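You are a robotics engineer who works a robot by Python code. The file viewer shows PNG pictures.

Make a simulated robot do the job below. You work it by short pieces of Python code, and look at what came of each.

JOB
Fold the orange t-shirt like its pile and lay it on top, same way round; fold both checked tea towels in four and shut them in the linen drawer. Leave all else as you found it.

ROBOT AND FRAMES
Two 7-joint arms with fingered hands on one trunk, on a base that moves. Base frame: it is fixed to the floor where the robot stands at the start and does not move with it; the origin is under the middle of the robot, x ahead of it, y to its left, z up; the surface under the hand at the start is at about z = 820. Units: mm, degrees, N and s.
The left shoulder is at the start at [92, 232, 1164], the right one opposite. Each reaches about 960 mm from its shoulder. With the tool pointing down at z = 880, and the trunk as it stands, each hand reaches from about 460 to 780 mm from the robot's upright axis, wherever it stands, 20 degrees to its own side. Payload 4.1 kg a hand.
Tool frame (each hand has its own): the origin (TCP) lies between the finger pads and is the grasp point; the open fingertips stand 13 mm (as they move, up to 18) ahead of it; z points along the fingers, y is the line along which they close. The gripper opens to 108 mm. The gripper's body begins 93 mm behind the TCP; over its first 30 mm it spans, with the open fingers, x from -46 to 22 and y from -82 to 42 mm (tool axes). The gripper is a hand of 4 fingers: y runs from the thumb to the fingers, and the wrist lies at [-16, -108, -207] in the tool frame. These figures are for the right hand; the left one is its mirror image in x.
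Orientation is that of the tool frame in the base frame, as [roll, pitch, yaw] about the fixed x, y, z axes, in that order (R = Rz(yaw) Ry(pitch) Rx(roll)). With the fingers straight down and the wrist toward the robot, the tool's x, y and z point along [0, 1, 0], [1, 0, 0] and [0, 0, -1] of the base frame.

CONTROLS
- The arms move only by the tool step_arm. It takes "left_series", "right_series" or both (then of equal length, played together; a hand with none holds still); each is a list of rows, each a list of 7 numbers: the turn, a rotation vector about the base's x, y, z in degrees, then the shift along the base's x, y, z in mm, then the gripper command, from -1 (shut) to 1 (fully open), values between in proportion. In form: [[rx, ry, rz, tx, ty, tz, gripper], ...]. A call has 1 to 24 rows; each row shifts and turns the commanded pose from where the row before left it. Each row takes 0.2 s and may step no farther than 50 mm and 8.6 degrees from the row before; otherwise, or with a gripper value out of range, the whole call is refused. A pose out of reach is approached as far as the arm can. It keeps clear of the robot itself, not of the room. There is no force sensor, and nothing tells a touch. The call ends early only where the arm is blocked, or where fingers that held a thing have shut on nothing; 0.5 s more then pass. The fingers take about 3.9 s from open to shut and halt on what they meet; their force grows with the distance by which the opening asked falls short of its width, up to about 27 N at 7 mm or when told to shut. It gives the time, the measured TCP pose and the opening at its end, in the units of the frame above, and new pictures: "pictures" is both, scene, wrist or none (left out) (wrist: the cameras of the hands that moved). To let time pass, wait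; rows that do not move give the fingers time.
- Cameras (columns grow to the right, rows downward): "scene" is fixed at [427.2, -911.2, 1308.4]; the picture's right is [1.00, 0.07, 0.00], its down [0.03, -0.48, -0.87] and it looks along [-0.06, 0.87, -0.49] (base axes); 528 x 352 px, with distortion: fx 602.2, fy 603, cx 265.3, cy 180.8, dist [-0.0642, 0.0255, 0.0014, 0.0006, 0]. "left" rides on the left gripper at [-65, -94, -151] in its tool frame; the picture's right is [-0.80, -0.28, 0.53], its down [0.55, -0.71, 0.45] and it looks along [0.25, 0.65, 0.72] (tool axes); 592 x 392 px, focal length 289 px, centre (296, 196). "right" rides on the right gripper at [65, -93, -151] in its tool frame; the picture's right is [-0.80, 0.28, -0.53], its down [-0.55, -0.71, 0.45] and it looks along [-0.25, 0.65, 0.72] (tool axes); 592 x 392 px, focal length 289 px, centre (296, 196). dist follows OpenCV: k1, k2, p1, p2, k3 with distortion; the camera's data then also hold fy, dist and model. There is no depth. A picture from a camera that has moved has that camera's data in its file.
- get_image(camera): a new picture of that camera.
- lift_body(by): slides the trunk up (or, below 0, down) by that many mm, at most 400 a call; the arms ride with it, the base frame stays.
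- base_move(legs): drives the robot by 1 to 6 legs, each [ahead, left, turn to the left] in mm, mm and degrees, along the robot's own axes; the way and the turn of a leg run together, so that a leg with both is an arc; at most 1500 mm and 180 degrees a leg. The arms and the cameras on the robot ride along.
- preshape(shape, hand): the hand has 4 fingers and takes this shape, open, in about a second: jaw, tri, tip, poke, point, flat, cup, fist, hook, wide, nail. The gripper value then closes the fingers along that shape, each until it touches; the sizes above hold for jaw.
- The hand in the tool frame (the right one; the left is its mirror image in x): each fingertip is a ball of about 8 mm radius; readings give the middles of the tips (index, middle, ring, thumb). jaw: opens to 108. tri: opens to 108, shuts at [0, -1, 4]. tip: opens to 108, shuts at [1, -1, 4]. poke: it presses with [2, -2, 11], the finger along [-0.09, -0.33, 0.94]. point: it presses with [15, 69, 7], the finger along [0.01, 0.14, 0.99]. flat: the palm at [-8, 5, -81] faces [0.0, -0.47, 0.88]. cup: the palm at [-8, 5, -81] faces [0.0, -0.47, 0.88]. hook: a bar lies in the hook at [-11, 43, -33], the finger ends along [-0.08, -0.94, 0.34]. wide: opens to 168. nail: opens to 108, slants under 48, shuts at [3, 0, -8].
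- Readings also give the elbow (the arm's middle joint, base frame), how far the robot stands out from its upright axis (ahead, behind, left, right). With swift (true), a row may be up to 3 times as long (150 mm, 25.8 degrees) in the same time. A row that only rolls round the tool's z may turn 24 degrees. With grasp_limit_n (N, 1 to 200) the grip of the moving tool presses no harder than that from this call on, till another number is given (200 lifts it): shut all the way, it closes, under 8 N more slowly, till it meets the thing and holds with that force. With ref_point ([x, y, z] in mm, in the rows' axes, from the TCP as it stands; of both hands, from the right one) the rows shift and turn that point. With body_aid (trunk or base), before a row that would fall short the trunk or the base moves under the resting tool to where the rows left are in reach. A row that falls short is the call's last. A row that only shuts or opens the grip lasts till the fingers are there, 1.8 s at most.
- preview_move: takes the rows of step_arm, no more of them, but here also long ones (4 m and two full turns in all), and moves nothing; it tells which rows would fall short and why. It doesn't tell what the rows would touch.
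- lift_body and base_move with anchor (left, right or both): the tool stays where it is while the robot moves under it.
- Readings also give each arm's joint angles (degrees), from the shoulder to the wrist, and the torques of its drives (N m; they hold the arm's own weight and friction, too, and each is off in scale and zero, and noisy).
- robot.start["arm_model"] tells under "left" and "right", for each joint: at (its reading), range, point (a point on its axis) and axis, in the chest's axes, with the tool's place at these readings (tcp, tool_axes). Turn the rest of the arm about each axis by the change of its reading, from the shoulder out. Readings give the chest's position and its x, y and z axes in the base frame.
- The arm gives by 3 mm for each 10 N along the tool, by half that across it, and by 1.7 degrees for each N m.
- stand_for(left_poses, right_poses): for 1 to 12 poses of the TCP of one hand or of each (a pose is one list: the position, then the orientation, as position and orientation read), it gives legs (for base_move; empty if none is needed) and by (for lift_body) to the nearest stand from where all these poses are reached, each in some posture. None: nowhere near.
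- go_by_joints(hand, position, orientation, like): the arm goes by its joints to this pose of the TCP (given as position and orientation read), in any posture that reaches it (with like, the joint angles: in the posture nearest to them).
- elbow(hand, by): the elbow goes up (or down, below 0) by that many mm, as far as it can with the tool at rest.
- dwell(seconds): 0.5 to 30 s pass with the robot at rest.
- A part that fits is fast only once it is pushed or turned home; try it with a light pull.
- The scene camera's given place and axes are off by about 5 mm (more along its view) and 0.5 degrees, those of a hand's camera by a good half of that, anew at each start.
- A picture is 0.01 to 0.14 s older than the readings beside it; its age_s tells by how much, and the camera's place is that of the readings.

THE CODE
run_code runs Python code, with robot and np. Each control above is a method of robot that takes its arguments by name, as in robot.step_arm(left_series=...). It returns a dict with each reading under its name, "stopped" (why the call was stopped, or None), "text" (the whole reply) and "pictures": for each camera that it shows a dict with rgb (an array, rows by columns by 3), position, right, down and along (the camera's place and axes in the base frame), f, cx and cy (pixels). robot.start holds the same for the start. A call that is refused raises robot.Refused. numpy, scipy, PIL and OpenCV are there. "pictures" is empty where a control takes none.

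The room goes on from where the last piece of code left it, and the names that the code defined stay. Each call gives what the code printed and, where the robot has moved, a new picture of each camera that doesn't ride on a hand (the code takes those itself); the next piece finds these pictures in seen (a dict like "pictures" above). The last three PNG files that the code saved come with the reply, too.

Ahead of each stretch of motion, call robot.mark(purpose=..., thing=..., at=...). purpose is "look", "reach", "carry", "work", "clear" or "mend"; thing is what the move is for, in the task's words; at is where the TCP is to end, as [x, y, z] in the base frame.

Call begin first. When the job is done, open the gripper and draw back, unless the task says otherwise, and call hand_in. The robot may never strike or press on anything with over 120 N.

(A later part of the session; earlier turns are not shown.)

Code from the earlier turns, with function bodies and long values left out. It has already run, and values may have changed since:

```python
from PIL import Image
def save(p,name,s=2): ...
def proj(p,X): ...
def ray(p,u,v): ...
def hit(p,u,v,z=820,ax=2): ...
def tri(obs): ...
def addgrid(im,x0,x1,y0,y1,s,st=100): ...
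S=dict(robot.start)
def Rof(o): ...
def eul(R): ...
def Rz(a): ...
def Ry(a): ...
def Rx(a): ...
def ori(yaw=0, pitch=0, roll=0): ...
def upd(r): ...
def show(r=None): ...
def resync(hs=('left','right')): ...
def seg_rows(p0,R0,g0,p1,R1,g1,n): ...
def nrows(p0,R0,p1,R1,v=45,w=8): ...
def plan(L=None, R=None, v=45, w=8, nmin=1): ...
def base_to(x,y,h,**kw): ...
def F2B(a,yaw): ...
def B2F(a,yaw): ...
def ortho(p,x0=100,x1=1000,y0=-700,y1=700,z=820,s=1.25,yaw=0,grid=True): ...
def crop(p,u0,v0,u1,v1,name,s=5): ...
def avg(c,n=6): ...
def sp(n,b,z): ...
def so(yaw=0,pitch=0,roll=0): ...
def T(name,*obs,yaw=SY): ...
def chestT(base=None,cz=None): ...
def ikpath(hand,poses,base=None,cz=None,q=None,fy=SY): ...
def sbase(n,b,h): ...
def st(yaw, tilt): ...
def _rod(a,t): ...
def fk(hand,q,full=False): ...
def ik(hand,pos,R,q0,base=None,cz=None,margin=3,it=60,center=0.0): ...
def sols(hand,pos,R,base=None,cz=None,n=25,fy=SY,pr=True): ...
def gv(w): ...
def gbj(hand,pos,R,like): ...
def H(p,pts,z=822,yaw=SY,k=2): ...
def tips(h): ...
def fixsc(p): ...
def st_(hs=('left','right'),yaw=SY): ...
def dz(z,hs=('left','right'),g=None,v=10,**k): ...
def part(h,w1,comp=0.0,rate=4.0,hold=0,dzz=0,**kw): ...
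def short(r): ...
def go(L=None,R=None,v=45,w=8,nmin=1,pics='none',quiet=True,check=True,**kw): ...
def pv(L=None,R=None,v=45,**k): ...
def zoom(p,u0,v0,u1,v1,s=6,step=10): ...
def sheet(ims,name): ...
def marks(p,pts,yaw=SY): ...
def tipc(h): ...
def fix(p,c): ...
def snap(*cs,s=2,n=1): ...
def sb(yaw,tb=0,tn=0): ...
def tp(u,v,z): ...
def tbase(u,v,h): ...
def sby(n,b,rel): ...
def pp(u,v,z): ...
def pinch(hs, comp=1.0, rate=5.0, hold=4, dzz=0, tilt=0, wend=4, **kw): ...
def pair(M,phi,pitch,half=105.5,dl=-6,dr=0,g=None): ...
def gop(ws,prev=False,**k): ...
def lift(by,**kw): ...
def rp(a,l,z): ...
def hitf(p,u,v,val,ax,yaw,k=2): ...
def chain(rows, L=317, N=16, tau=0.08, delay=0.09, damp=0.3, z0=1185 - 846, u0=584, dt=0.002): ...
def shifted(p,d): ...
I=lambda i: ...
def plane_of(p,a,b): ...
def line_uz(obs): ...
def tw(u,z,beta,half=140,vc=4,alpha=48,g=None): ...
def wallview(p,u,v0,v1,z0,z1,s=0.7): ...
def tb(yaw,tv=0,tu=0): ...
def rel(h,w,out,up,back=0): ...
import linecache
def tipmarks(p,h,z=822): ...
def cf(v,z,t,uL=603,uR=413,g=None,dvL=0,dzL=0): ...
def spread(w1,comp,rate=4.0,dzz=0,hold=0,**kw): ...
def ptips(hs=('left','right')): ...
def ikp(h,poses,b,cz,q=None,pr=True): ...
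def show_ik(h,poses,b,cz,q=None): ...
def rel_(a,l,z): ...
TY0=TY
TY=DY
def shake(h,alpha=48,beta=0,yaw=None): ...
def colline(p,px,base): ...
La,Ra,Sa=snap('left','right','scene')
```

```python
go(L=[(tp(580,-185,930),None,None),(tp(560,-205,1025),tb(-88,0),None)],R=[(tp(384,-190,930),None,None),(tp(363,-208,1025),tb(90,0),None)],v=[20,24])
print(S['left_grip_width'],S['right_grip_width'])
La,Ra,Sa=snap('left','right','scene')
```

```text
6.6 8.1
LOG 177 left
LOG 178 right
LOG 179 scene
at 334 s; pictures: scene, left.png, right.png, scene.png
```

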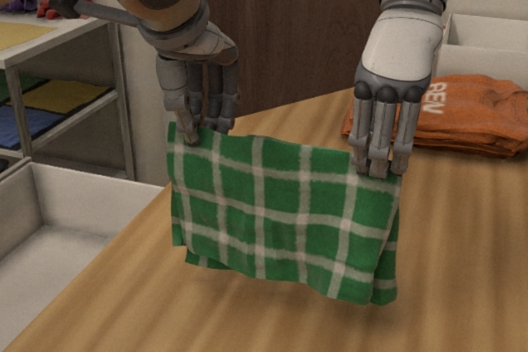

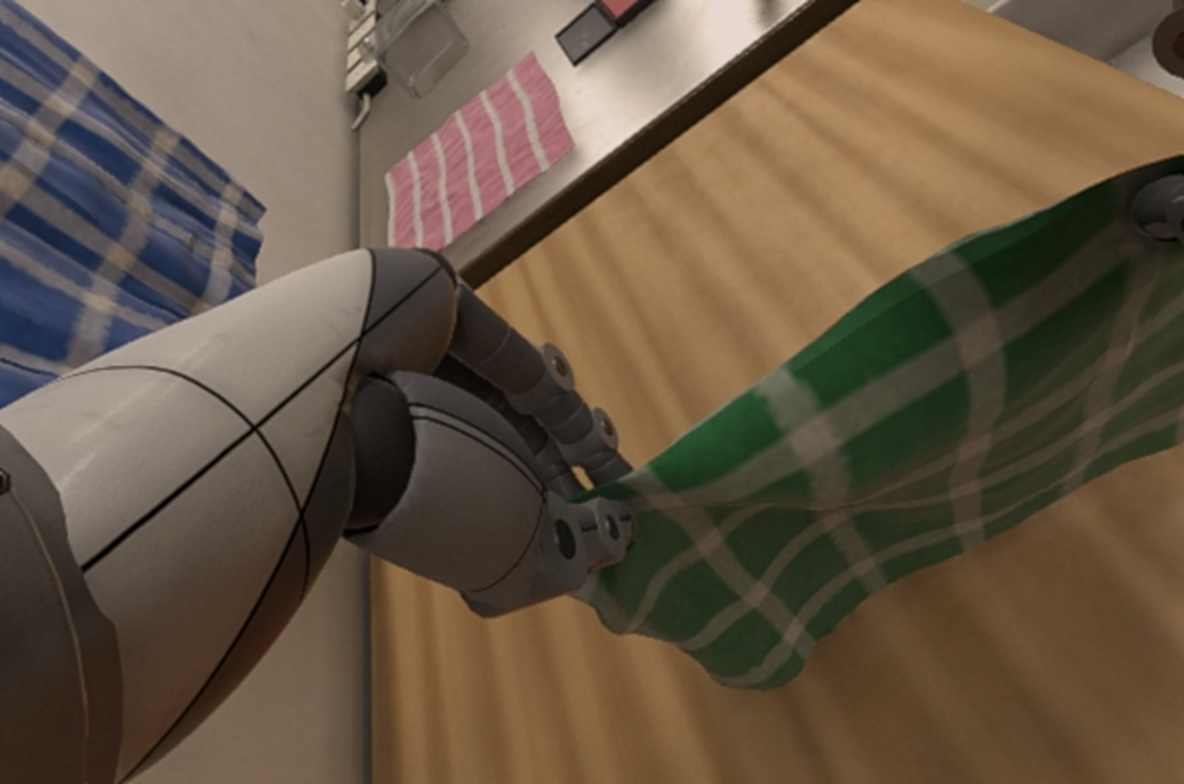

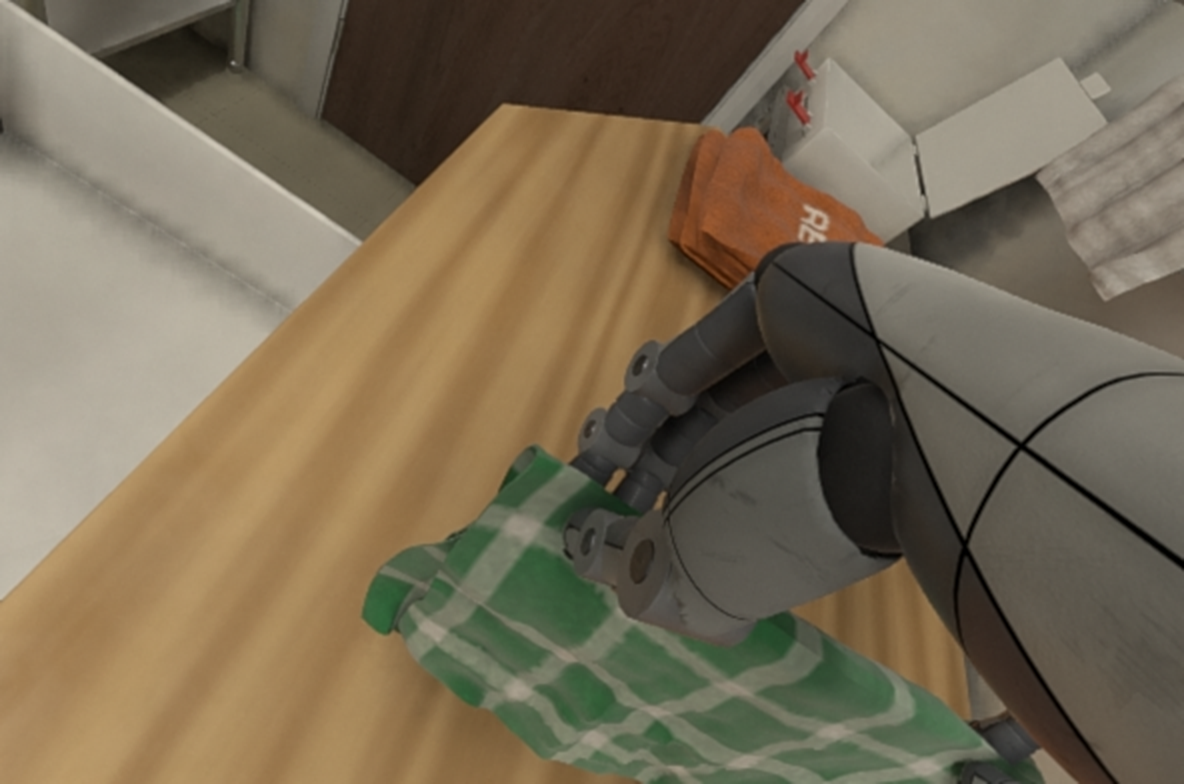

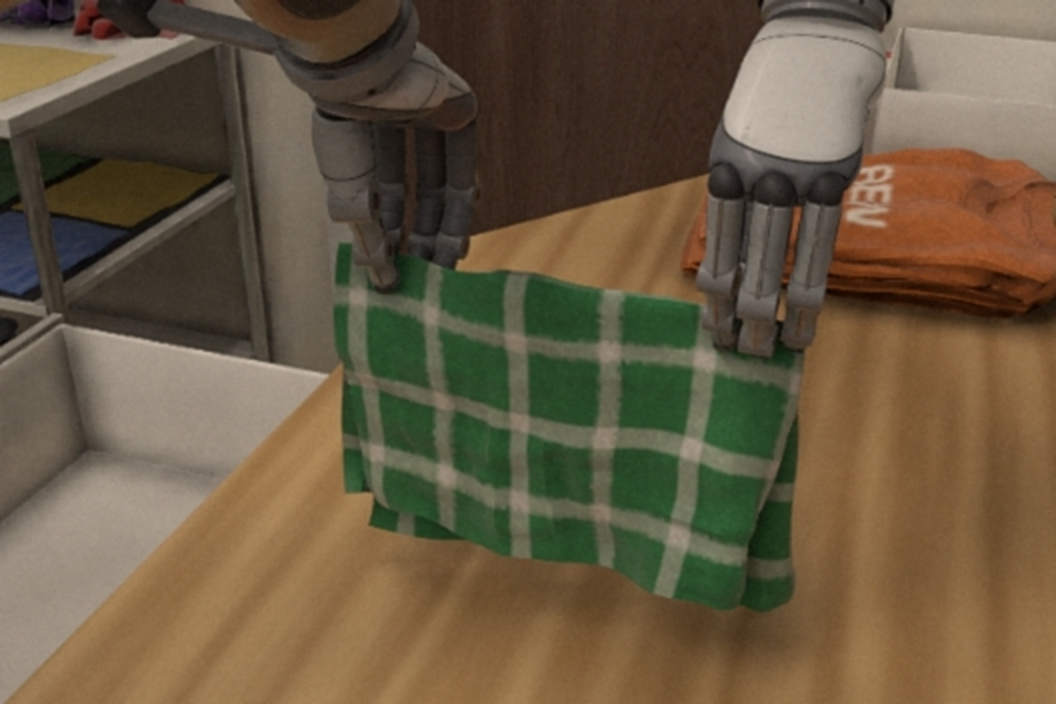

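```python
def line_vz(obs):
    A_=[];b_=[]
    for p,u,v in obs:
        o=B2F(p['position'],TY); d=B2F(ray(p,(u+.5)/2-.5,(v+.5)/2-.5),TY); n=np.array([d[2],-d[1]]); n/=np.linalg.norm(n)
        A_.append(n); b_.append(n@o[1:])
    x,res,_,_=np.linalg.lstsq(np.array(A_),np.array(b_),rcond=None); return x.round(1),(np.array(A_)@x-b_).round(1)
print('floor/left wall',line_vz([(I(178),290,308),(I(178),100,190),(I(175),170,143),(I(175),30,40),(I(173),100,88),(I(170),150,218),(I(168),480,630),(I(168),200,432)]))
print('rim',line_vz([(I(178),360,243),(I(178),100,62),(I(175),330,58),(I(173),303,8),(I(170),285,131),(I(168),533,535),(I(168),200,295)]))
# scene camera offset from the fingertips
th=tips('right')[3]; print(proj(Sa,th)*2, proj(Sa,tips('left')[1])*2)
sc=shifted(Sa,tp(-8,22,0)); print(proj(sc,th)*2, proj(sc,tips('left')[1])*2)
for px in [(345,490),(372,524),(520,558),(740,608),(780,608),(340,243),(600,285),(800,350)]: print(px,hitf(sc,*px,-207,1,TY))
H(I(178),[(0,600),(200,398),(480,125)],z=820,yaw=TY);
```

```text
floor/left wall (array([ 44.9, 640.9]), array([ 2.1,  0.2, -0.9,  2.7, -3. , -0.8, -3. ,  2.8]))
rim (array([ 41.8, 787.7]), array([-0.3,  1.2,  0.7, -1.1, -0.1, -0.4, -0.1]))
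[400.18137036 257.96139552] [766.10594177 312.48696488]
[397.48642348 275.44094936] [775.43966858 333.45728521]
(345, 490) [ 310. -207.  865.]
(372, 524) [ 327. -207.  842.]
(520, 558) [ 427. -207.  839.]
(740, 608) [ 564. -207.  834.]
(780, 608) [ 587. -207.  840.]
(340, 243) [ 322. -207. 1036.]
(600, 285) [ 474. -207. 1032.]
(800, 350) [ 581. -207. 1011.]
[(198, -273), (195, -152), (194, 233)]
at 334 s; pictures: none, as the robot has not moved
```

```python
def lay(v,z,t,g=None,uR=-58,uL=139,lean=8):
    return (tp(uL,v,z),tb(-88,t,lean),g),(tp(uR,v,z),tb(90,t),g)
ws=[lay(-280,1000,0),lay(-300,845,0),lay(-290,808,-2),lay(-160,678,-14),lay(-137,663,-15),lay(-100,665,-8)]
for bu,bv,hd in ((-510,-100,-20),(-510,-150,-12)):
    b=tbase(bu,bv,TY+hd); print('lay base',bu,bv,hd)
    show_ik('left',[w[0][:2] for w in ws],b,1210)
    show_ik('right',[w[1][:2] for w in ws],b,1210)
```

```text
lay base -510 -100 -20
  left [139, -280, 1000] [71, 48, -63, 107, 74, -57, 3] 0.0 0.0 [34, 159, 1176]
  left [139, -300, 845] [60, 40, -71, 97, 61, -47, 1] 0.0 0.0 [17, 133, 1088]
  left [139, -290, 808] [56, 40, -71, 96, 59, -42, -1] 0.0 0.0 [7, 144, 1065]
  left [139, -160, 678] [50, 51, -87, 91, 83, -6, -29] 0.1 0.0 [-20, 230, 1060]
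  left [139, -137, 663] [44, 51, -77, 89, 102, -12, -53] 0.1 0.0 [-38, 246, 1039]
  left [139, -100, 665] [51, 55, -92, 92, 81, -6, -27] 0.1 0.0 [-21, 252, 1081]
  right [-58, -280, 1000] [64, 45, -51, 122, 100, -72, -25] 0.1 0.0 [-264, -641, 1135]
  right [-58, -300, 845] [51, 42, -60, 116, 87, -66, -37] 0.0 0.0 [-301, -634, 1052]
  right [-58, -290, 808] [50, 39, -63, 113, 82, -65, -37] 0.0 0.0 [-297, -621, 1034]
  right [-58, -160, 678] [49, 16, -80, 95, 59, -64, -24] 0.1 0.0 [-245, -485, 965]
  right [-58, -137, 663] [48, 12, -81, 91, 57, -63, -24] 0.0 0.0 [-241, -459, 958]
  right [-58, -100, 665] [47, 10, -79, 90, 59, -59, -26] 0.0 0.0 [-245, -447, 948]
lay base -510 -150 -12
  left [139, -280, 1000] [72, 43, -63, 104, 78, -58, -4] 0.0 0.0 [2, 149, 1172]
  left [139, -300, 845] [62, 35, -71, 95, 66, -47, -6] 0.0 0.0 [-14, 122, 1086]
  left [139, -290, 808] [58, 35, -71, 93, 65, -43, -9] 0.0 0.0 [-25, 131, 1063]
  left [139, -160, 678] [47, 45, -75, 85, 102, -20, -55] 0.0 0.0 [-70, 216, 1032]
  left [139, -137, 663] [43, 45, -69, 82, 108, -24, -66] 0.1 0.0 [-86, 226, 1016]
  left [139, -100, 665] [48, 49, -79, 87, 100, -21, -54] 0.1 0.0 [-73, 240, 1051]
  right [-58, -280, 1000] [62, 50, -51, 129, 95, -69, -15] 0.0 0.0 [-215, -677, 1137]
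  right [-58, -300, 845] [48, 47, -61, 123, 81, -62, -27] 0.0 0.0 [-258, -676, 1053]
  right [-58, -290, 808] [46, 44, -64, 120, 75, -61, -26] 0.0 0.0 [-255, -661, 1033]
  right [-58, -160, 678] [46, 18, -79, 98, 54, -63, -16] 0.1 0.0 [-207, -511, 958]
  right [-58, -137, 663] [46, 14, -80, 94, 53, -63, -15] 0.0 0.0 [-204, -484, 951]
  right [-58, -100, 665] [45, 12, -79, 92, 54, -58, -18] 0.0 0.0 [-210, -472, 942]
at 334 s; pictures: none, as the robot has not moved
```

```python
base_to(*tbase(-510,-150,TY-12))
print(B2F(S['left_position'],TY),B2F(S['right_position'],TY))
ws=[lay(-275,1010,0,uR=-58,uL=139,lean=3),lay(-298,880,0)]
gop(ws+[lay(-290,808,-2),lay(-160,678,-14),lay(-137,663,-15),lay(-100,665,-8)],prev=True)
gop(ws,v=[30,26])
La,Ra,Sa=snap('left','right','scene')
```

```text
leg [-230.2 -138.7    8.3]
t 337.6 stopped: None base [-541.3, -27.8, -25.1] chest z 1211.4
  left [256.6, -221.7, 1026.4] [-179.8, 0.0, -2.8] w 6.6 q [76.5, 41.1, -53.9, 63.5, 98.9, -69.8, -34.7] elb [27.0, 126.0, 1203.0]
  right [59.5, -207.4, 1025.2] [-180.0, 0.0, 175.2] w 8.1 q [76.9, 25.1, -52.8, 85.3, 101.1, -77.9, -39.1] elb [-233.0, -481.0, 1171.0]
[ 301.26495874 -155.67233099 1026.4       ] [ 106.27257873 -187.77952234 1025.2       ]
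every row is in reach
LOG 180 left
LOG 181 right
LOG 182 scene
at 342 s; pictures: scene, left.png, right.png, scene.png
```

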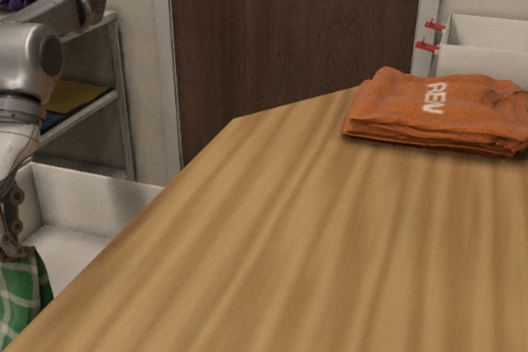

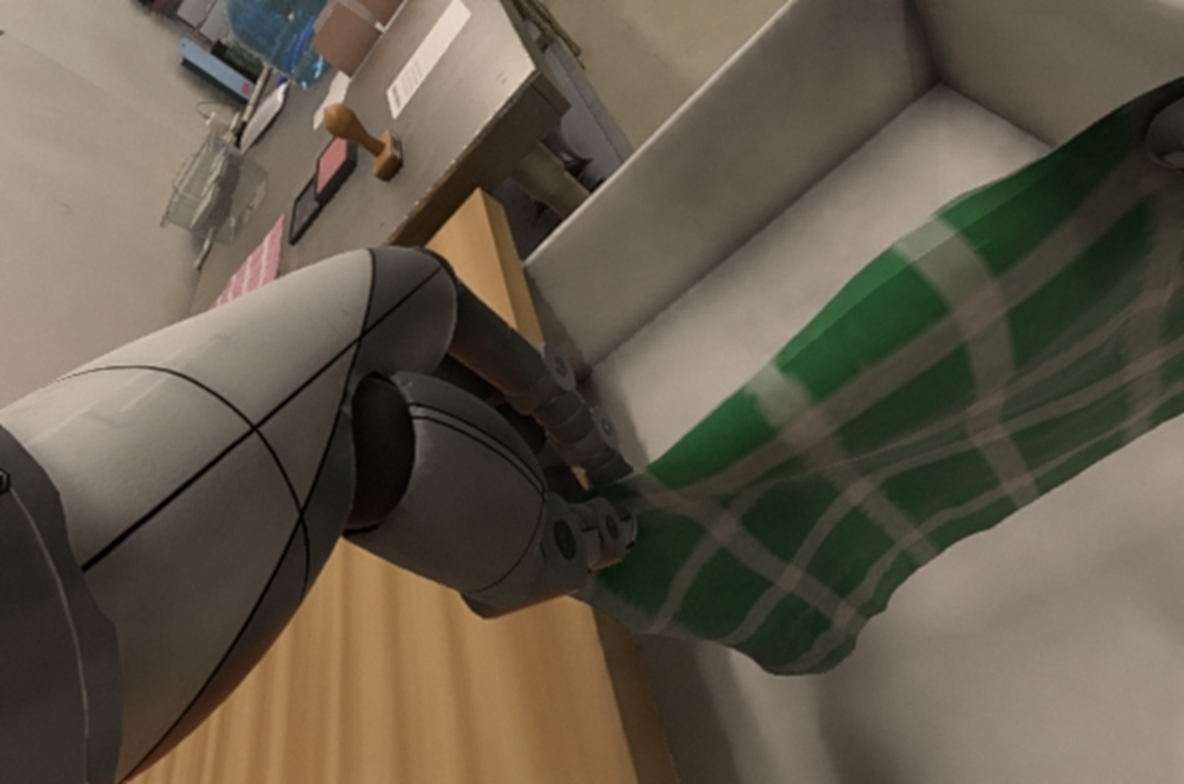

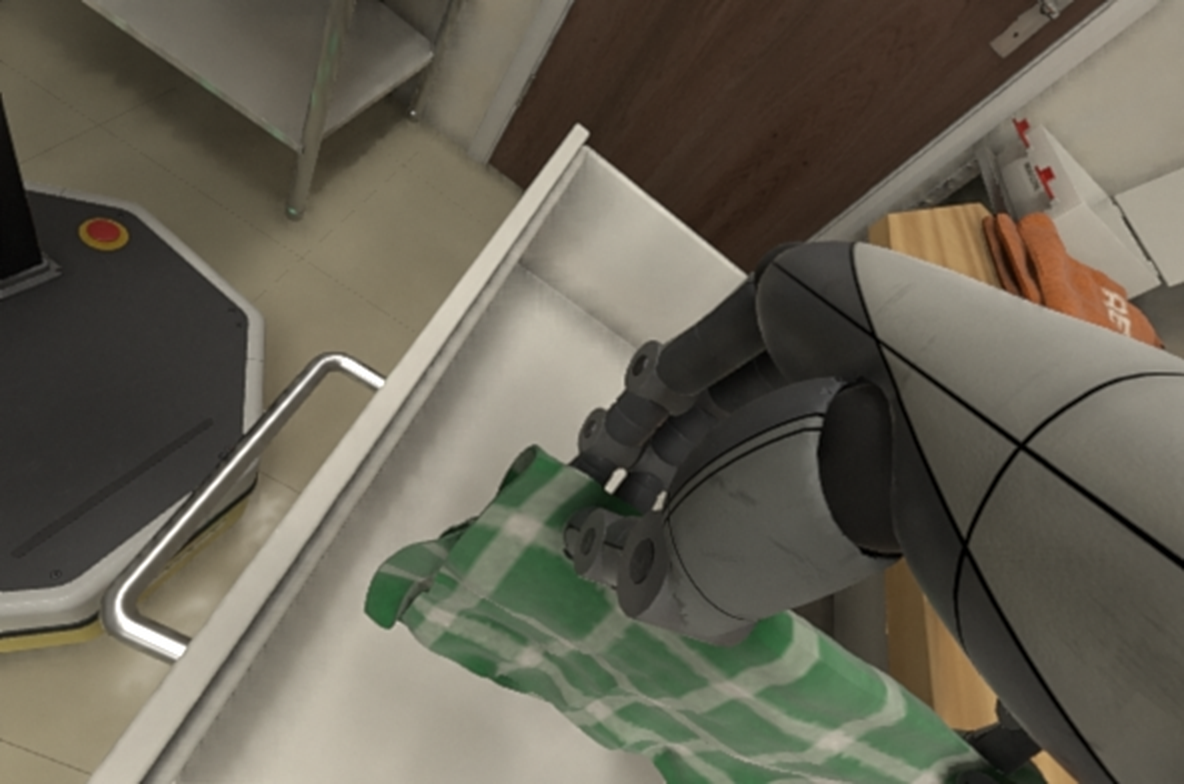

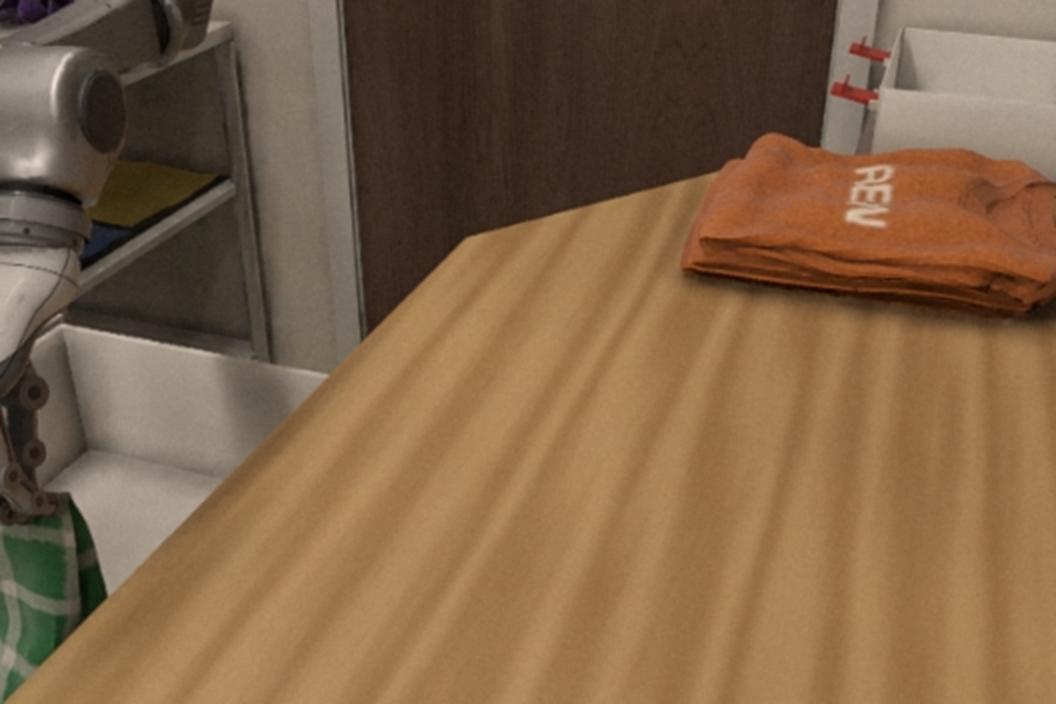

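```python
print('front rim inner');H(Ra,[(588,145),(400,395),(150,783)],z=787,yaw=TY)
print('front floor');H(Ra,[(520,263),(350,510),(180,770)],z=641,yaw=TY);H(La,[(940,84),(1050,145),(600,365)],z=641,yaw=TY)
print('left rim');H(Ra,[(590,148),(745,277)],z=787,yaw=TY)
print('left floor');H(Ra,[(520,263),(630,345)],z=641,yaw=TY)
print('table edge');H(La,[(480,187),(598,615),(630,783)],z=820,yaw=TY);H(Ra,[(888,215),(925,620),(935,700)],z=820,yaw=TY)
T('floor corner L',(Ra,520,263,2),(I(178),0,135,2),yaw=TY)
T('towel corner',(Ra,388,630,2),(I(178),388,635,2),yaw=TY)
print(hitf(Ra,365,605,715,2,TY),hitf(Ra,388,630,715,2,TY),hitf(La,790,672,715,2,TY))
for px in [(520,263)]: print([hitf(Ra,*px,v,1,TY).tolist() for v in (35,42,50)])
```

```text
front rim inner
[(-127, 45), (-132, -240), (-125, -397)]
front floor
[(-117, 49), (-119, -244), (-117, -393)]
[(-115, -588), (-117, -482), (239, -588)]
left rim
[(-125, 44), (43, 42)]
left floor
[(-117, 49), (22, 48)]
table edge
[(194, -658), (192, -293), (198, -234)]
[(199, 300), (201, -197), (204, -243)]
floor corner L [-104.6   61.4  649.9] frame [-116.    35.3  649.9] [array([-0.3,  1.5]), array([ 0. , -1.8])]
towel corner [-4901.4 -4542.6 23183.9] frame [-3705.6 -5561.3 23183.9] [array([nan, nan]), array([nan, nan])]
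[ -89. -309.  715.] [ -73. -314.  715.] [ 165. -264.  715.]
[[-117.0, 35.0, 654.0], [-117.0, 42.0, 648.0], [-117.0, 50.0, 640.0]]
at 342 s; pictures: none, as the robot has not moved
```

```python
ws=[lay(-302,845,0,uR=-60,uL=137),lay(-290,812,-2,uR=-60,uL=137),lay(-165,690,-14,uR=-60,uL=137),lay(-138,670,-15,uR=-60,uL=137)]
gop(ws,v=[18,18,24,12]); show()
La,Ra,Sa=snap('left','right','scene')
```

```text
t 346.4 stopped: None base [-541.2, -27.8, -25.1] chest z 1211.8
  left [101.4, -164.9, 669.8] [164.6, -7.0, -9.7] w 7.3 q [38.8, 42.5, -60.7, 81.5, 101.0, -30.0, -64.3] elb [-57.0, 243.0, 1001.0]
  right [-90.9, -119.6, 669.7] [-165.3, -0.2, 166.8] w 7.5 q [46.3, 13.9, -79.3, 93.4, 52.8, -63.7, -16.2] elb [-320.0, -422.0, 956.0]
LOG 183 left
LOG 184 right
LOG 185 scene
at 346 s; pictures: scene, left.png, right.png, scene.png
```

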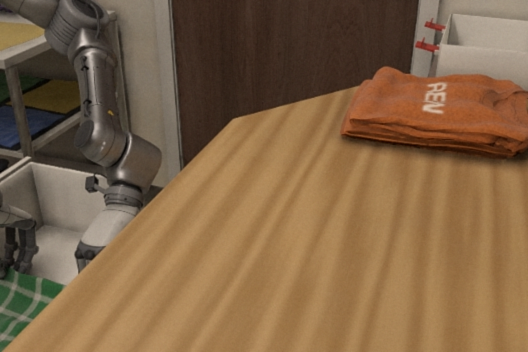

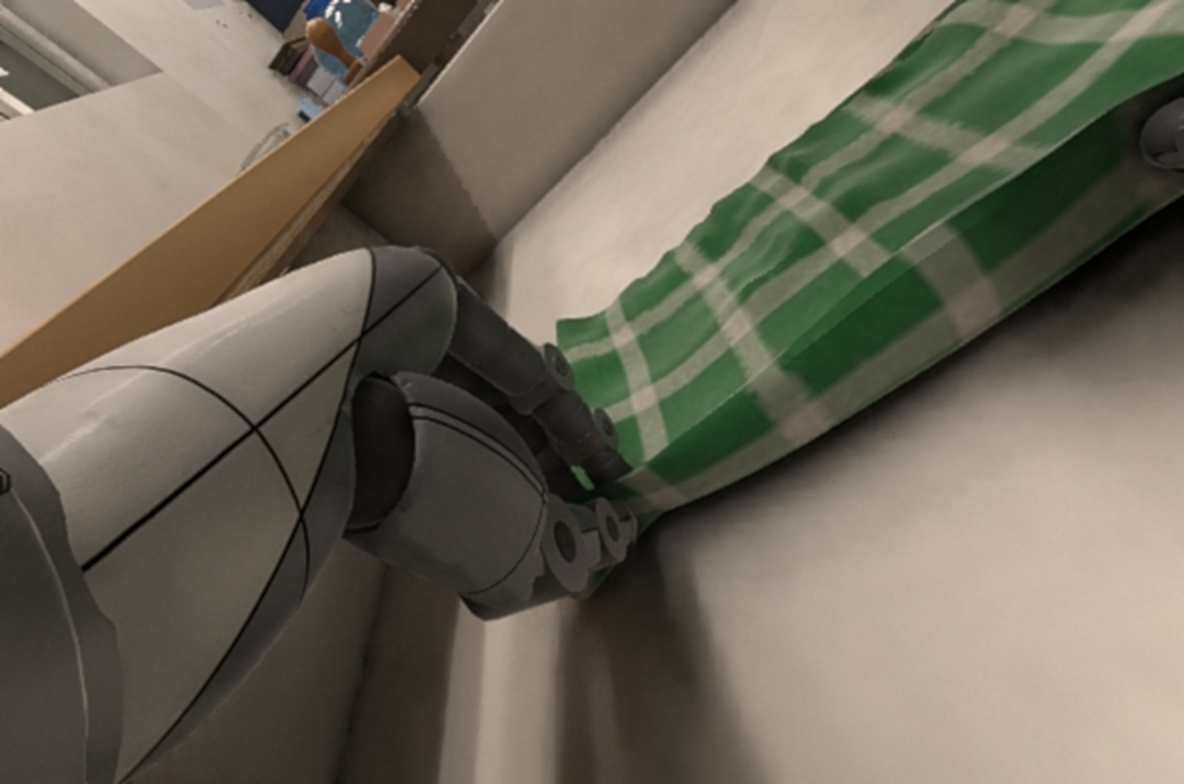

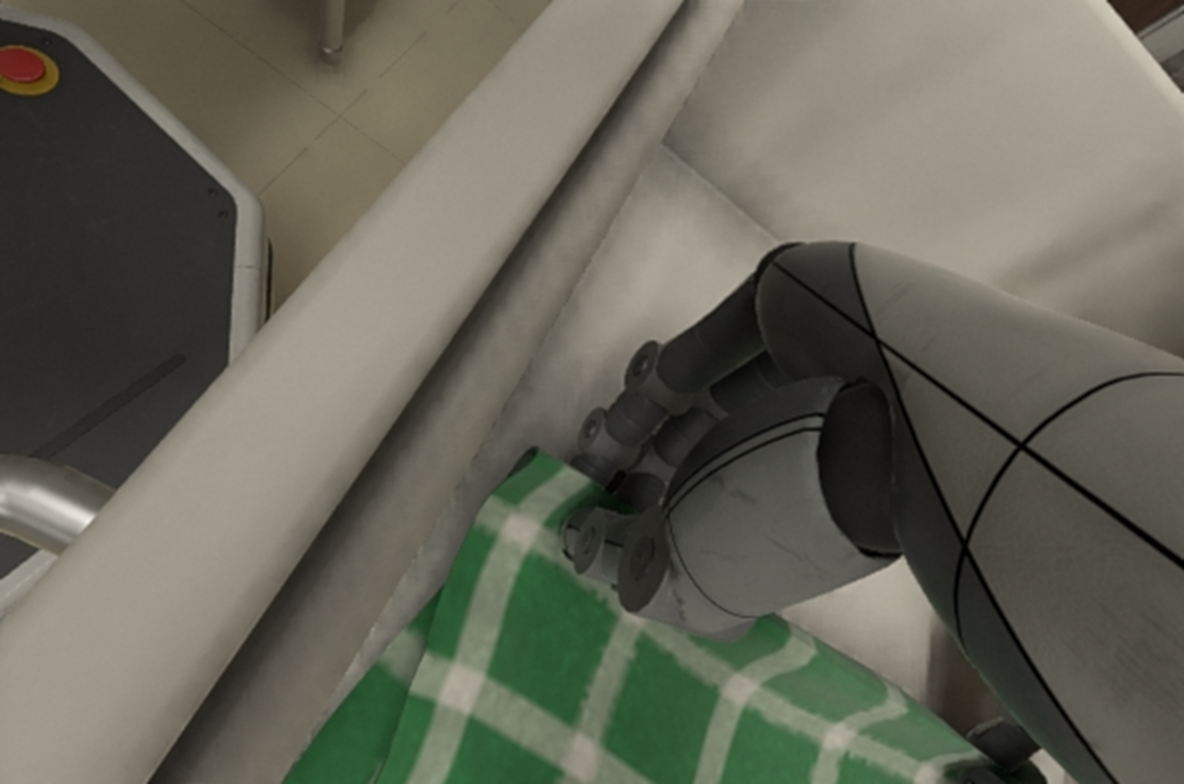

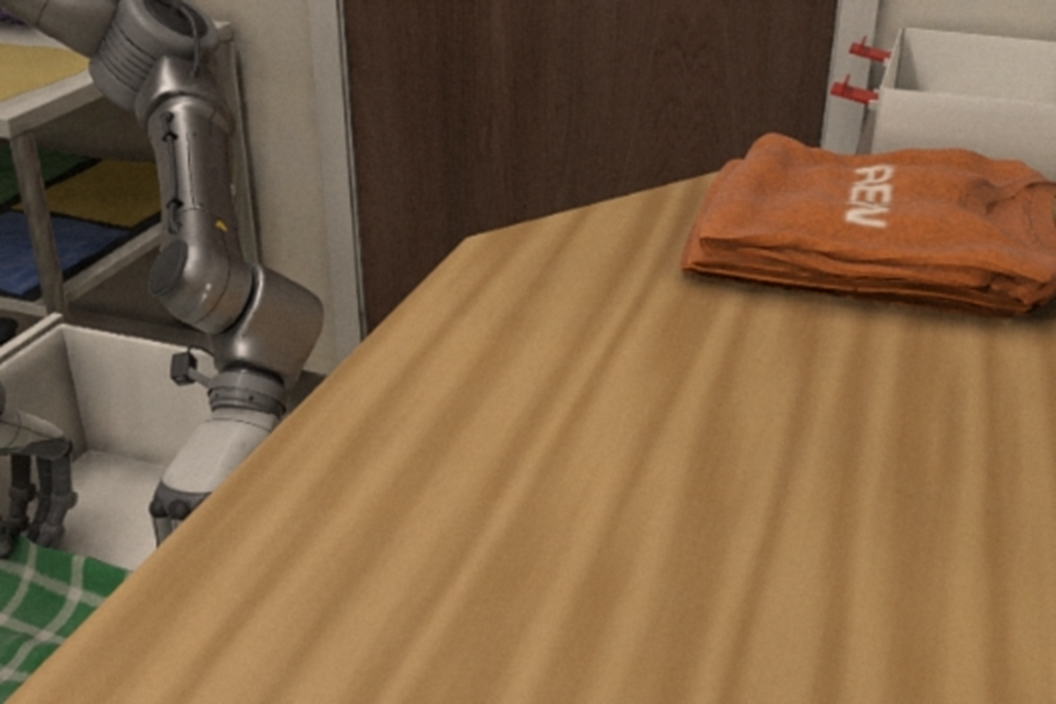

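```python
robot.mark(purpose='clear',thing='green checked tea towel',at=[float(x) for x in tp(-50,-110,900)])
g=gv(34)
ws=[lay(-128,668,-12,g,uR=-60,uL=137),lay(-100,671,-5,g,uR=-60,uL=137),lay(-95,720,-2,g,uR=-56,uL=135),lay(-130,860,0,g,uR=-45,uL=135)]
gop(ws,v=[6,10,25,35],nmin=[6,1,1,1]); show()
La,Ra,Sa=snap('left','right','scene')
sheet([ortho(La,-150,220,-380,0,645,0.6,TY),ortho(Ra,-150,220,-380,0,645,0.6,TY)],'z.png')
```

```text
t 350.7 stopped: None base [-541.2, -27.8, -25.1] chest z 1210.8
  left [100.6, -157.8, 860.3] [179.7, -8.2, -11.3] w 34.5 q [55.4, 56.9, -66.7, 108.8, 76.2, -44.4, -18.5] elb [-7.0, 273.0, 1126.0]
  right [-73.9, -115.2, 860.2] [-179.7, -0.1, 166.4] w 35.6 q [53.6, 23.3, -64.2, 114.0, 67.1, -67.2, -11.1] elb [-305.0, -483.1, 1016.0]
LOG 186 left
LOG 187 right
LOG 188 scene
at 351 s; pictures: scene, right.png, scene.png, z.png
```

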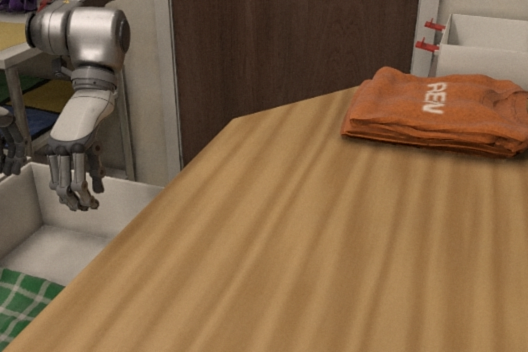

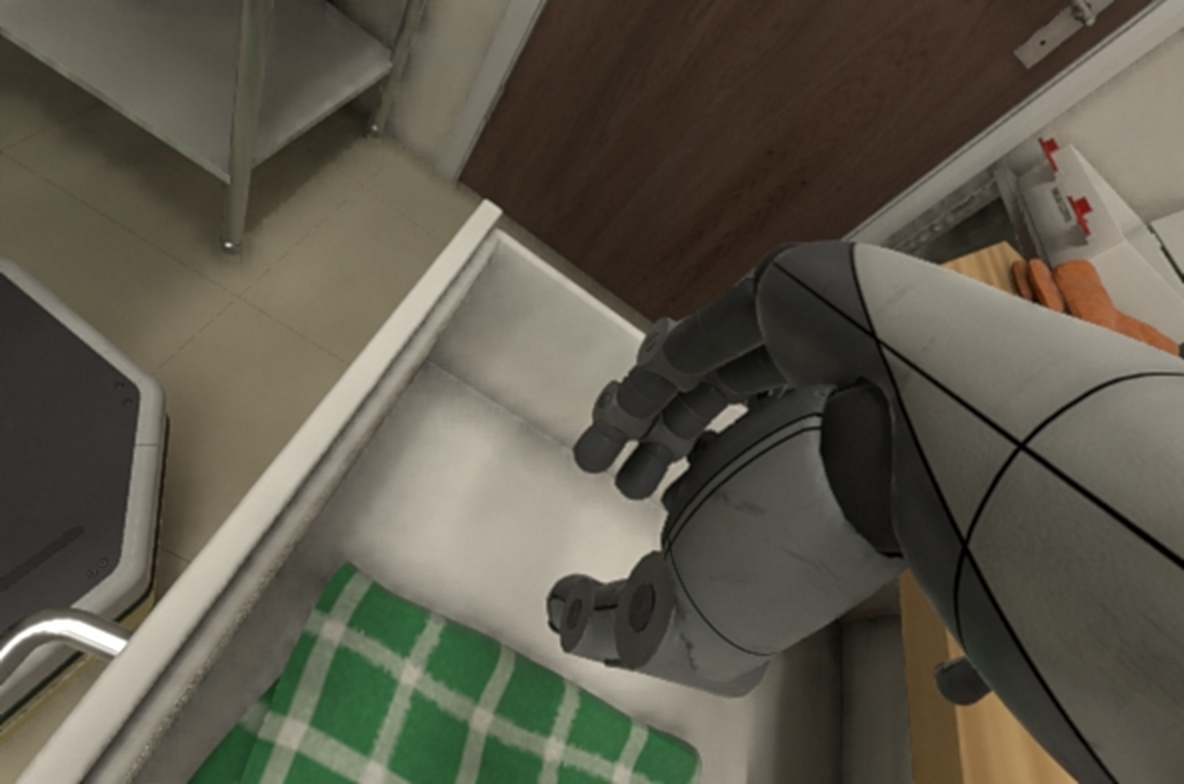

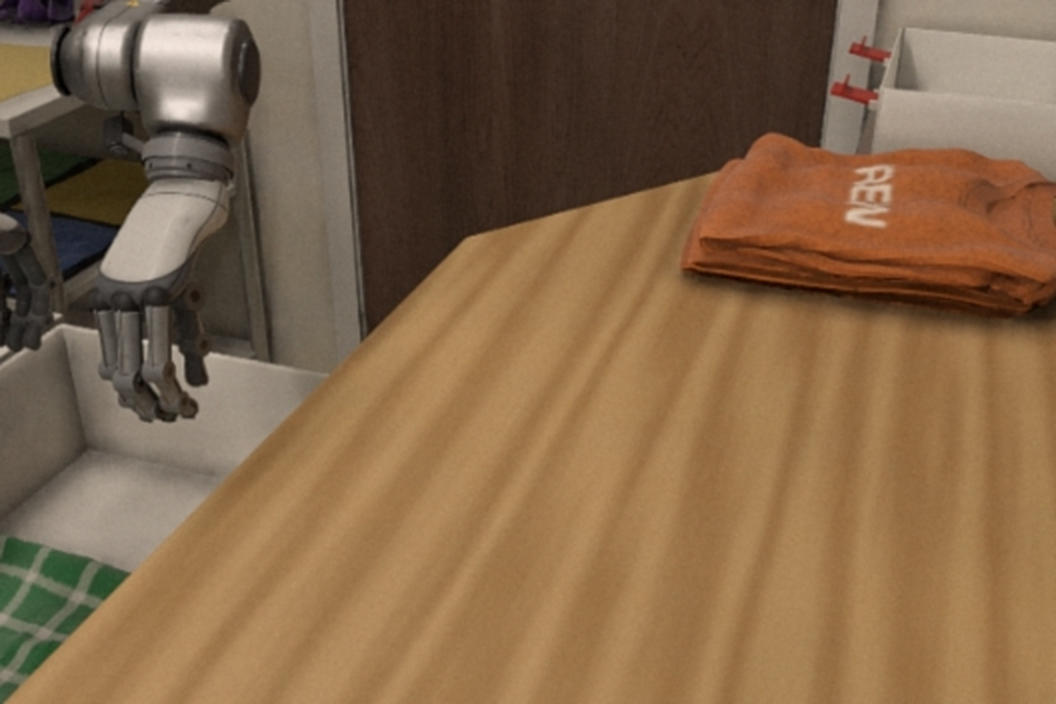

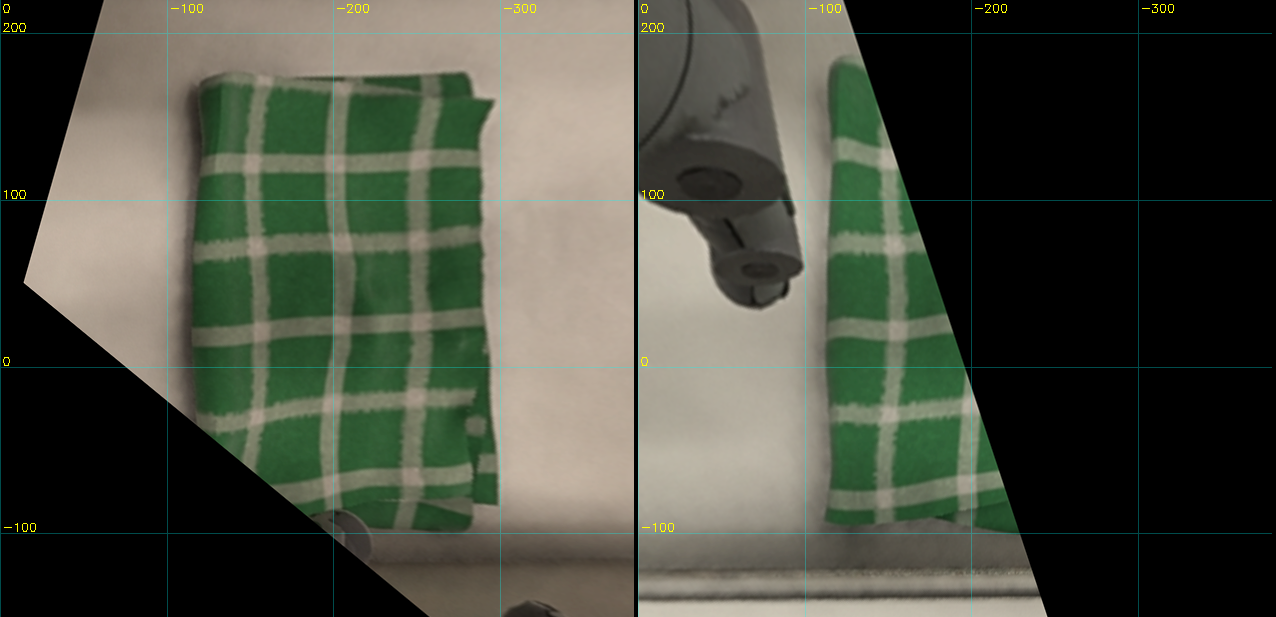

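```python
BL=T('blue BL',(I(154),568,244,2),(I(156),614,181,2),(I(158),697,96,2),(I(165),654,127,2),(I(167),38,252,2),(I(150),114,275,2),yaw=TY)
T('blue BL b',(I(154),568,244,2),(I(158),697,96,2),(I(165),654,127,2),(I(167),38,252,2),yaw=TY)
BR=T('blue BR',(I(158),877,241,2),(I(165),786,230,2),(I(167),161,63,2),(I(155),79,213,2),(I(177),267,210,2),yaw=TY)
T('desk top corner',(I(153),642,58,2),(I(180),535,68,2),yaw=TY)
T('desk far corner',(I(167),287,215,2),(I(177),362,330,2),(I(150),399,160,2),yaw=TY)
print(line_vz([(I(153),642,58),(I(153),450,195),(I(177),800,0),(I(177),500,235),(I(167),500,30),(I(180),400,228)]))
T('stamp top',(I(153),500,58,2),(I(180),330,110,2),yaw=TY)
Image.fromarray(wallview(I(165),745,-650,-230,1000,1380)).save('z.png')
```

```text
blue BL [ 648.6 -437.3 1042.5] frame [ 732.7 -273.8 1042.5] [array([-0.8,  0.9]), array([-0.7, -0. ]), array([-0.9,  0.5]), array([-0.8,  0.5]), array([-4.4, -3.6]), array([-2.2, -5.8])]
blue BL b [ 647.4 -437.2 1042.9] frame [ 731.6 -274.  1042.9] [array([-0.7,  0.8]), array([-0.7,  0.3]), array([-0.6,  0.4]), array([-4.3, -4.3])]
blue BR [ 584.1 -739.4 1054.1] frame [ 740.5 -582.6 1054.1] [array([-3.2,  1.7]), array([-2.1,  0.7]), array([-1.6, -2.2]), array([-1.7, -1.3]), array([-0.7, -6.1])]
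desk top corner [ -60.  -671.2  846.3] frame [  98.4 -666.7  846.3] [array([-0. ,  0.3]), array([-0. , -0.4])]
desk far corner [ 709.3 -928.2  822.1] frame [ 906.3 -737.   822.1] [array([ 0.4, -1.1]), array([-1.5,  3.1]), array([ 1.4, -1.8])]
(array([-689.9,  840.5]), array([ 4.6, -5.2, -1.8,  0. , -3. ,  5.3]))
stamp top [  75.4 -838.7  912. ] frame [ 269.1 -797.9  912. ] [array([-0. ,  0.3]), array([-0.1, -0.4])]
at 351 s; pictures: z.png
```

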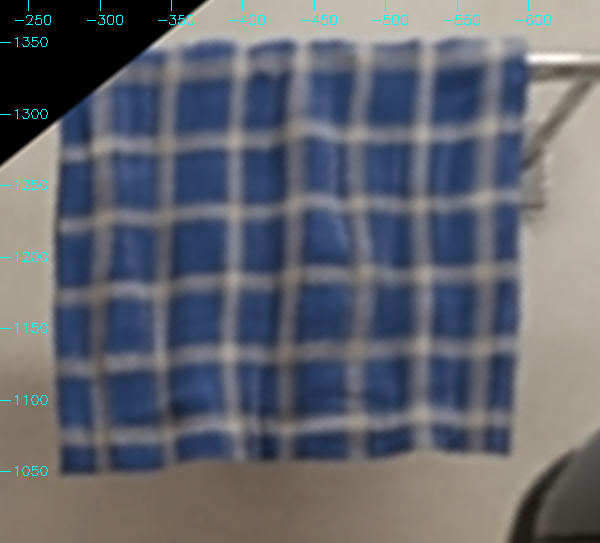

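```python
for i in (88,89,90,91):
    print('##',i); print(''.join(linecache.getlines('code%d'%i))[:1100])
g=gv(44)
def relo(Rt,dh): return Rz(dh)*Rt
bh=S['robot x, y, heading'][2]; dh=bh-TY
Lw=[(rp(700,40,950),relo(tb(-45,0,15),dh),g),(rp(800,130,1020),relo(tb(0,-20,45),dh),g),(rp(885,200,1068),relo(shake('left'),dh),g)]
Rw=[(rp(590,-60,950),relo(tb(50,0,15),dh),g),(rp(760,-180,1020),relo(tb(0,20,45),dh),g),(rp(885,-260,1078),relo(shake('right'),dh),g)]
pv(L=Lw,R=Rw)
print([B2F(w[0],TY).round() for w in Lw+Rw])
print(np.degrees((tb(0,-20,45).inv()*shake('left')).magnitude()),np.degrees((tb(-88).inv()*shake('left')).magnitude()))
```

```text
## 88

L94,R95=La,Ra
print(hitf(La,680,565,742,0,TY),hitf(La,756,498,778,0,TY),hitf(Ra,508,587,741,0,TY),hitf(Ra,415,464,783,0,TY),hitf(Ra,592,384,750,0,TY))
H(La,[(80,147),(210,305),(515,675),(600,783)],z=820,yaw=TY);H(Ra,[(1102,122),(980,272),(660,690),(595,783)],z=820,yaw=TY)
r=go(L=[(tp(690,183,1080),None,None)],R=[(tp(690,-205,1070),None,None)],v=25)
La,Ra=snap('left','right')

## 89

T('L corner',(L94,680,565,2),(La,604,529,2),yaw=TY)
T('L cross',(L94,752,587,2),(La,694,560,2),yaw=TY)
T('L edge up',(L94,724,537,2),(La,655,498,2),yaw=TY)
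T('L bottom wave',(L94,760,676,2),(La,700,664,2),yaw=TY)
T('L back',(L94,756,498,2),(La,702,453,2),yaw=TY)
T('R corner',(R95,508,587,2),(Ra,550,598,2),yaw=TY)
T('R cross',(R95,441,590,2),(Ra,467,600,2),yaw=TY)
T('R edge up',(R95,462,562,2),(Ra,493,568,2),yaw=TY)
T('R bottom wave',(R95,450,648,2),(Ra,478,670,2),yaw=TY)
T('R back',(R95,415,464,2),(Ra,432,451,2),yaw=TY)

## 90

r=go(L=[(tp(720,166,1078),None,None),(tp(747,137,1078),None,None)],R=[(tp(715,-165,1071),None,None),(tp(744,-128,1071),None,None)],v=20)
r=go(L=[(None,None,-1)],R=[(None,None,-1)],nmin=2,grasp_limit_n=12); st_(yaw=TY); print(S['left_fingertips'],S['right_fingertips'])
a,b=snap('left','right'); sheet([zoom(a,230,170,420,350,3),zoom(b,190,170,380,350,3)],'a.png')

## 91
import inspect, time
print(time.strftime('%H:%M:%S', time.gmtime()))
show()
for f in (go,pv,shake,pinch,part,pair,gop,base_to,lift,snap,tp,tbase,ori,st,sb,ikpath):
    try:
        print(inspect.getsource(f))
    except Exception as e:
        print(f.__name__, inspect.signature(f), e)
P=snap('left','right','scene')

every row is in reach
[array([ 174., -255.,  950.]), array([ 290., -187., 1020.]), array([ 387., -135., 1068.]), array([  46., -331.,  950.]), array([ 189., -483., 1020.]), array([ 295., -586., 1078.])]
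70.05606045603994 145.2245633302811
at 351 s; pictures: scene
```

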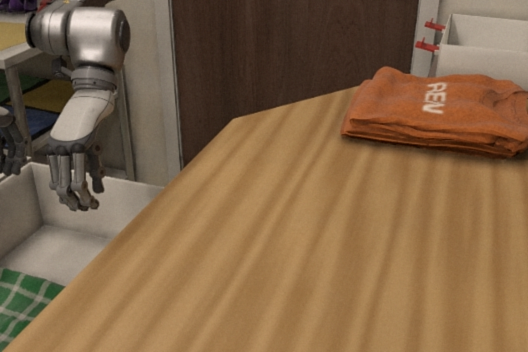

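```python
robot.mark(purpose='reach',thing='blue checked tea towel',at=[float(x) for x in tp(738,-560,1080)])
Lw[0]=(tp(205,-133,950),)+Lw[0][1:]; Lw[1]=(tp(295,-135,1020),)+Lw[1][1:]
Rw[0]=(tp(60,-260,950),)+Rw[0][1:]; Rw[1]=(tp(185,-440,1020),)+Rw[1][1:]
go(L=Lw,R=Rw,v=42,w=8.4)
base_to(*tbase(-258,-400,TY))
print(B2F(S['left_position'],TY),B2F(S['right_position'],TY))
La,Ra=snap('left','right')
```

```text
leg [ 285.8 -219.3   11.6]
t 360.6 stopped: None base [-334.6, -330.5, -13.2] chest z 1211.8
  left [570.8, -336.4, 1068.5] [153.3, 89.8, 92.3] w 42.5 q [37.9, 10.4, -2.0, 80.4, 11.2, -26.0, 92.8] elb [62.0, -140.0, 935.0]
  right [466.2, -784.0, 1078.1] [90.5, -89.7, 124.5] w 43.6 q [37.8, 14.8, 2.4, 81.6, 23.8, -28.3, 82.7] elb [-70.0, -708.0, 942.0]
[ 633.55977096 -193.85462753 1068.5       ] [ 636.34002215 -653.50578896 1078.1       ]
LOG 189 left
LOG 190 right
at 361 s; pictures: scene, left.png, right.png
```

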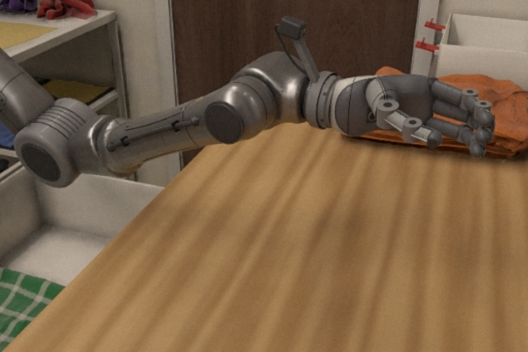

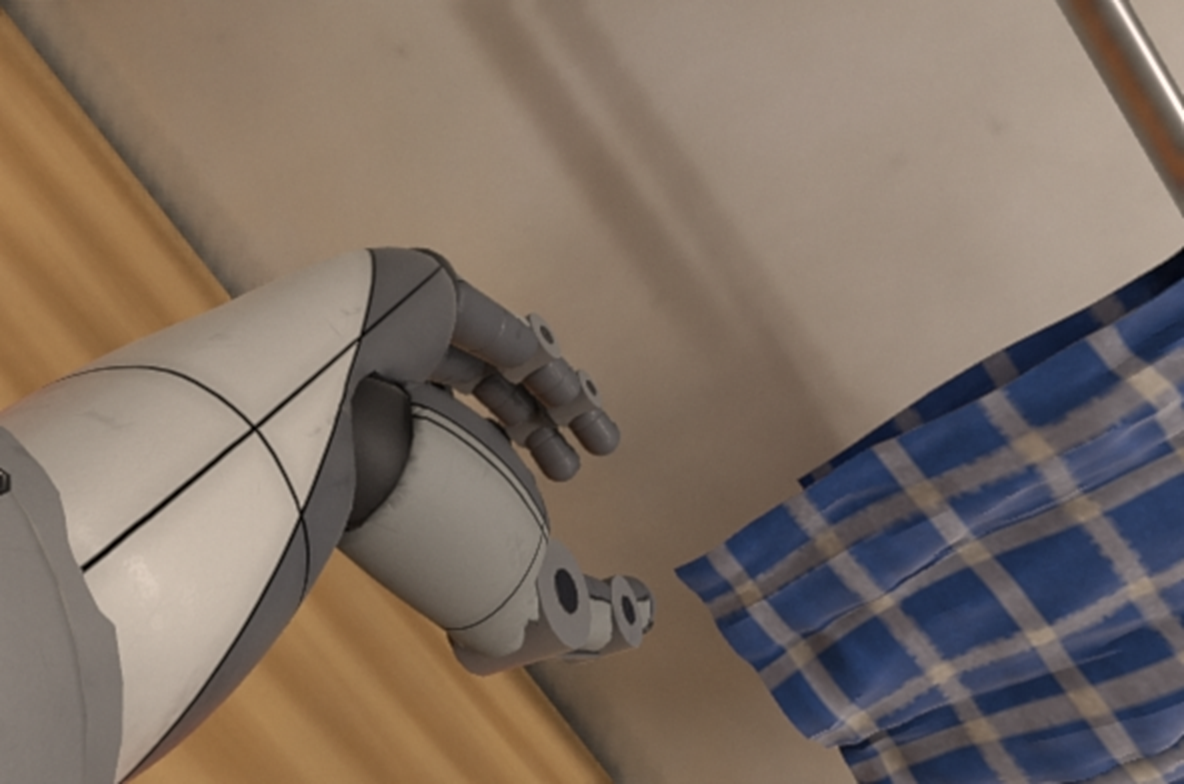

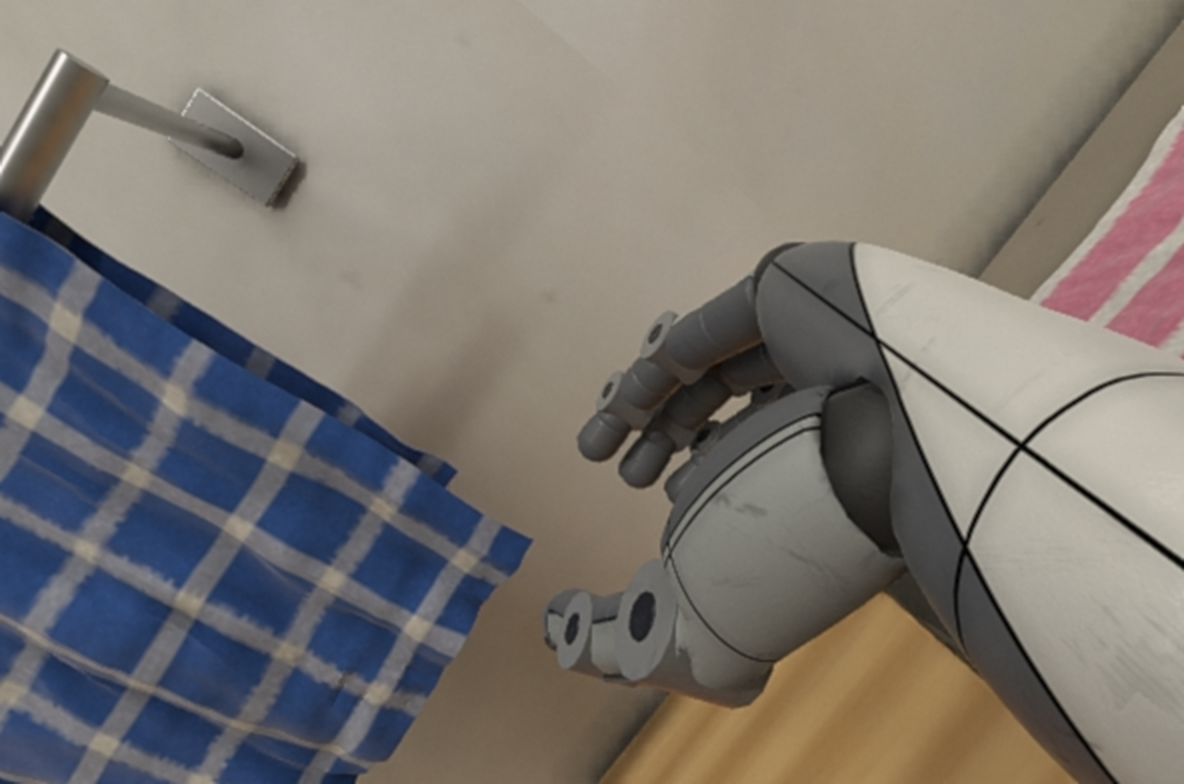

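```python
T('gL corner',(I(94),680,565,2),(I(96),604,529,2),yaw=TY0);T('gL cross',(I(94),752,587,2),(I(96),694,560,2),yaw=TY0)
T('gR corner',(I(95),508,587,2),(I(97),550,598,2),yaw=TY0);T('gR cross',(I(95),441,590,2),(I(97),467,600,2),yaw=TY0)
print(hitf(La,676,571,734,0,TY),hitf(Ra,533,541,741,0,TY))
Lb,Rb=La,Ra
go(L=[(tp(682,-222,1068),shake('left'),None)],R=[(tp(690,-632,1080),shake('right'),None)],v=25)
La,Ra=snap('left','right')
```

```text
gL corner [ 753.2  -36.2 1059.8] frame [ 736.9  160.  1059.8] [array([ 0.1, -0.2]), array([-0.1,  0.3])]
gL cross [ 757.   -75.4 1079.4] frame [ 750.7  123.1 1079.4] [array([-0.1,  0.3]), array([ 0.2, -0.4])]
gR corner [ 661.9 -339.7 1051.2] frame [ 727.2 -156.8 1051.2] [array([ 0. , -0.1]), array([-0.1,  0.1])]
gR cross [ 685.5 -317.9 1073.3] frame [ 744.4 -129.7 1073.3] [array([ 0.1, -0.3]), array([-0.2,  0.4])]
[ 734. -272. 1045.] [ 741. -594. 1058.]
LOG 191 left
LOG 192 right
at 362 s; pictures: scene, left.png, right.png
```

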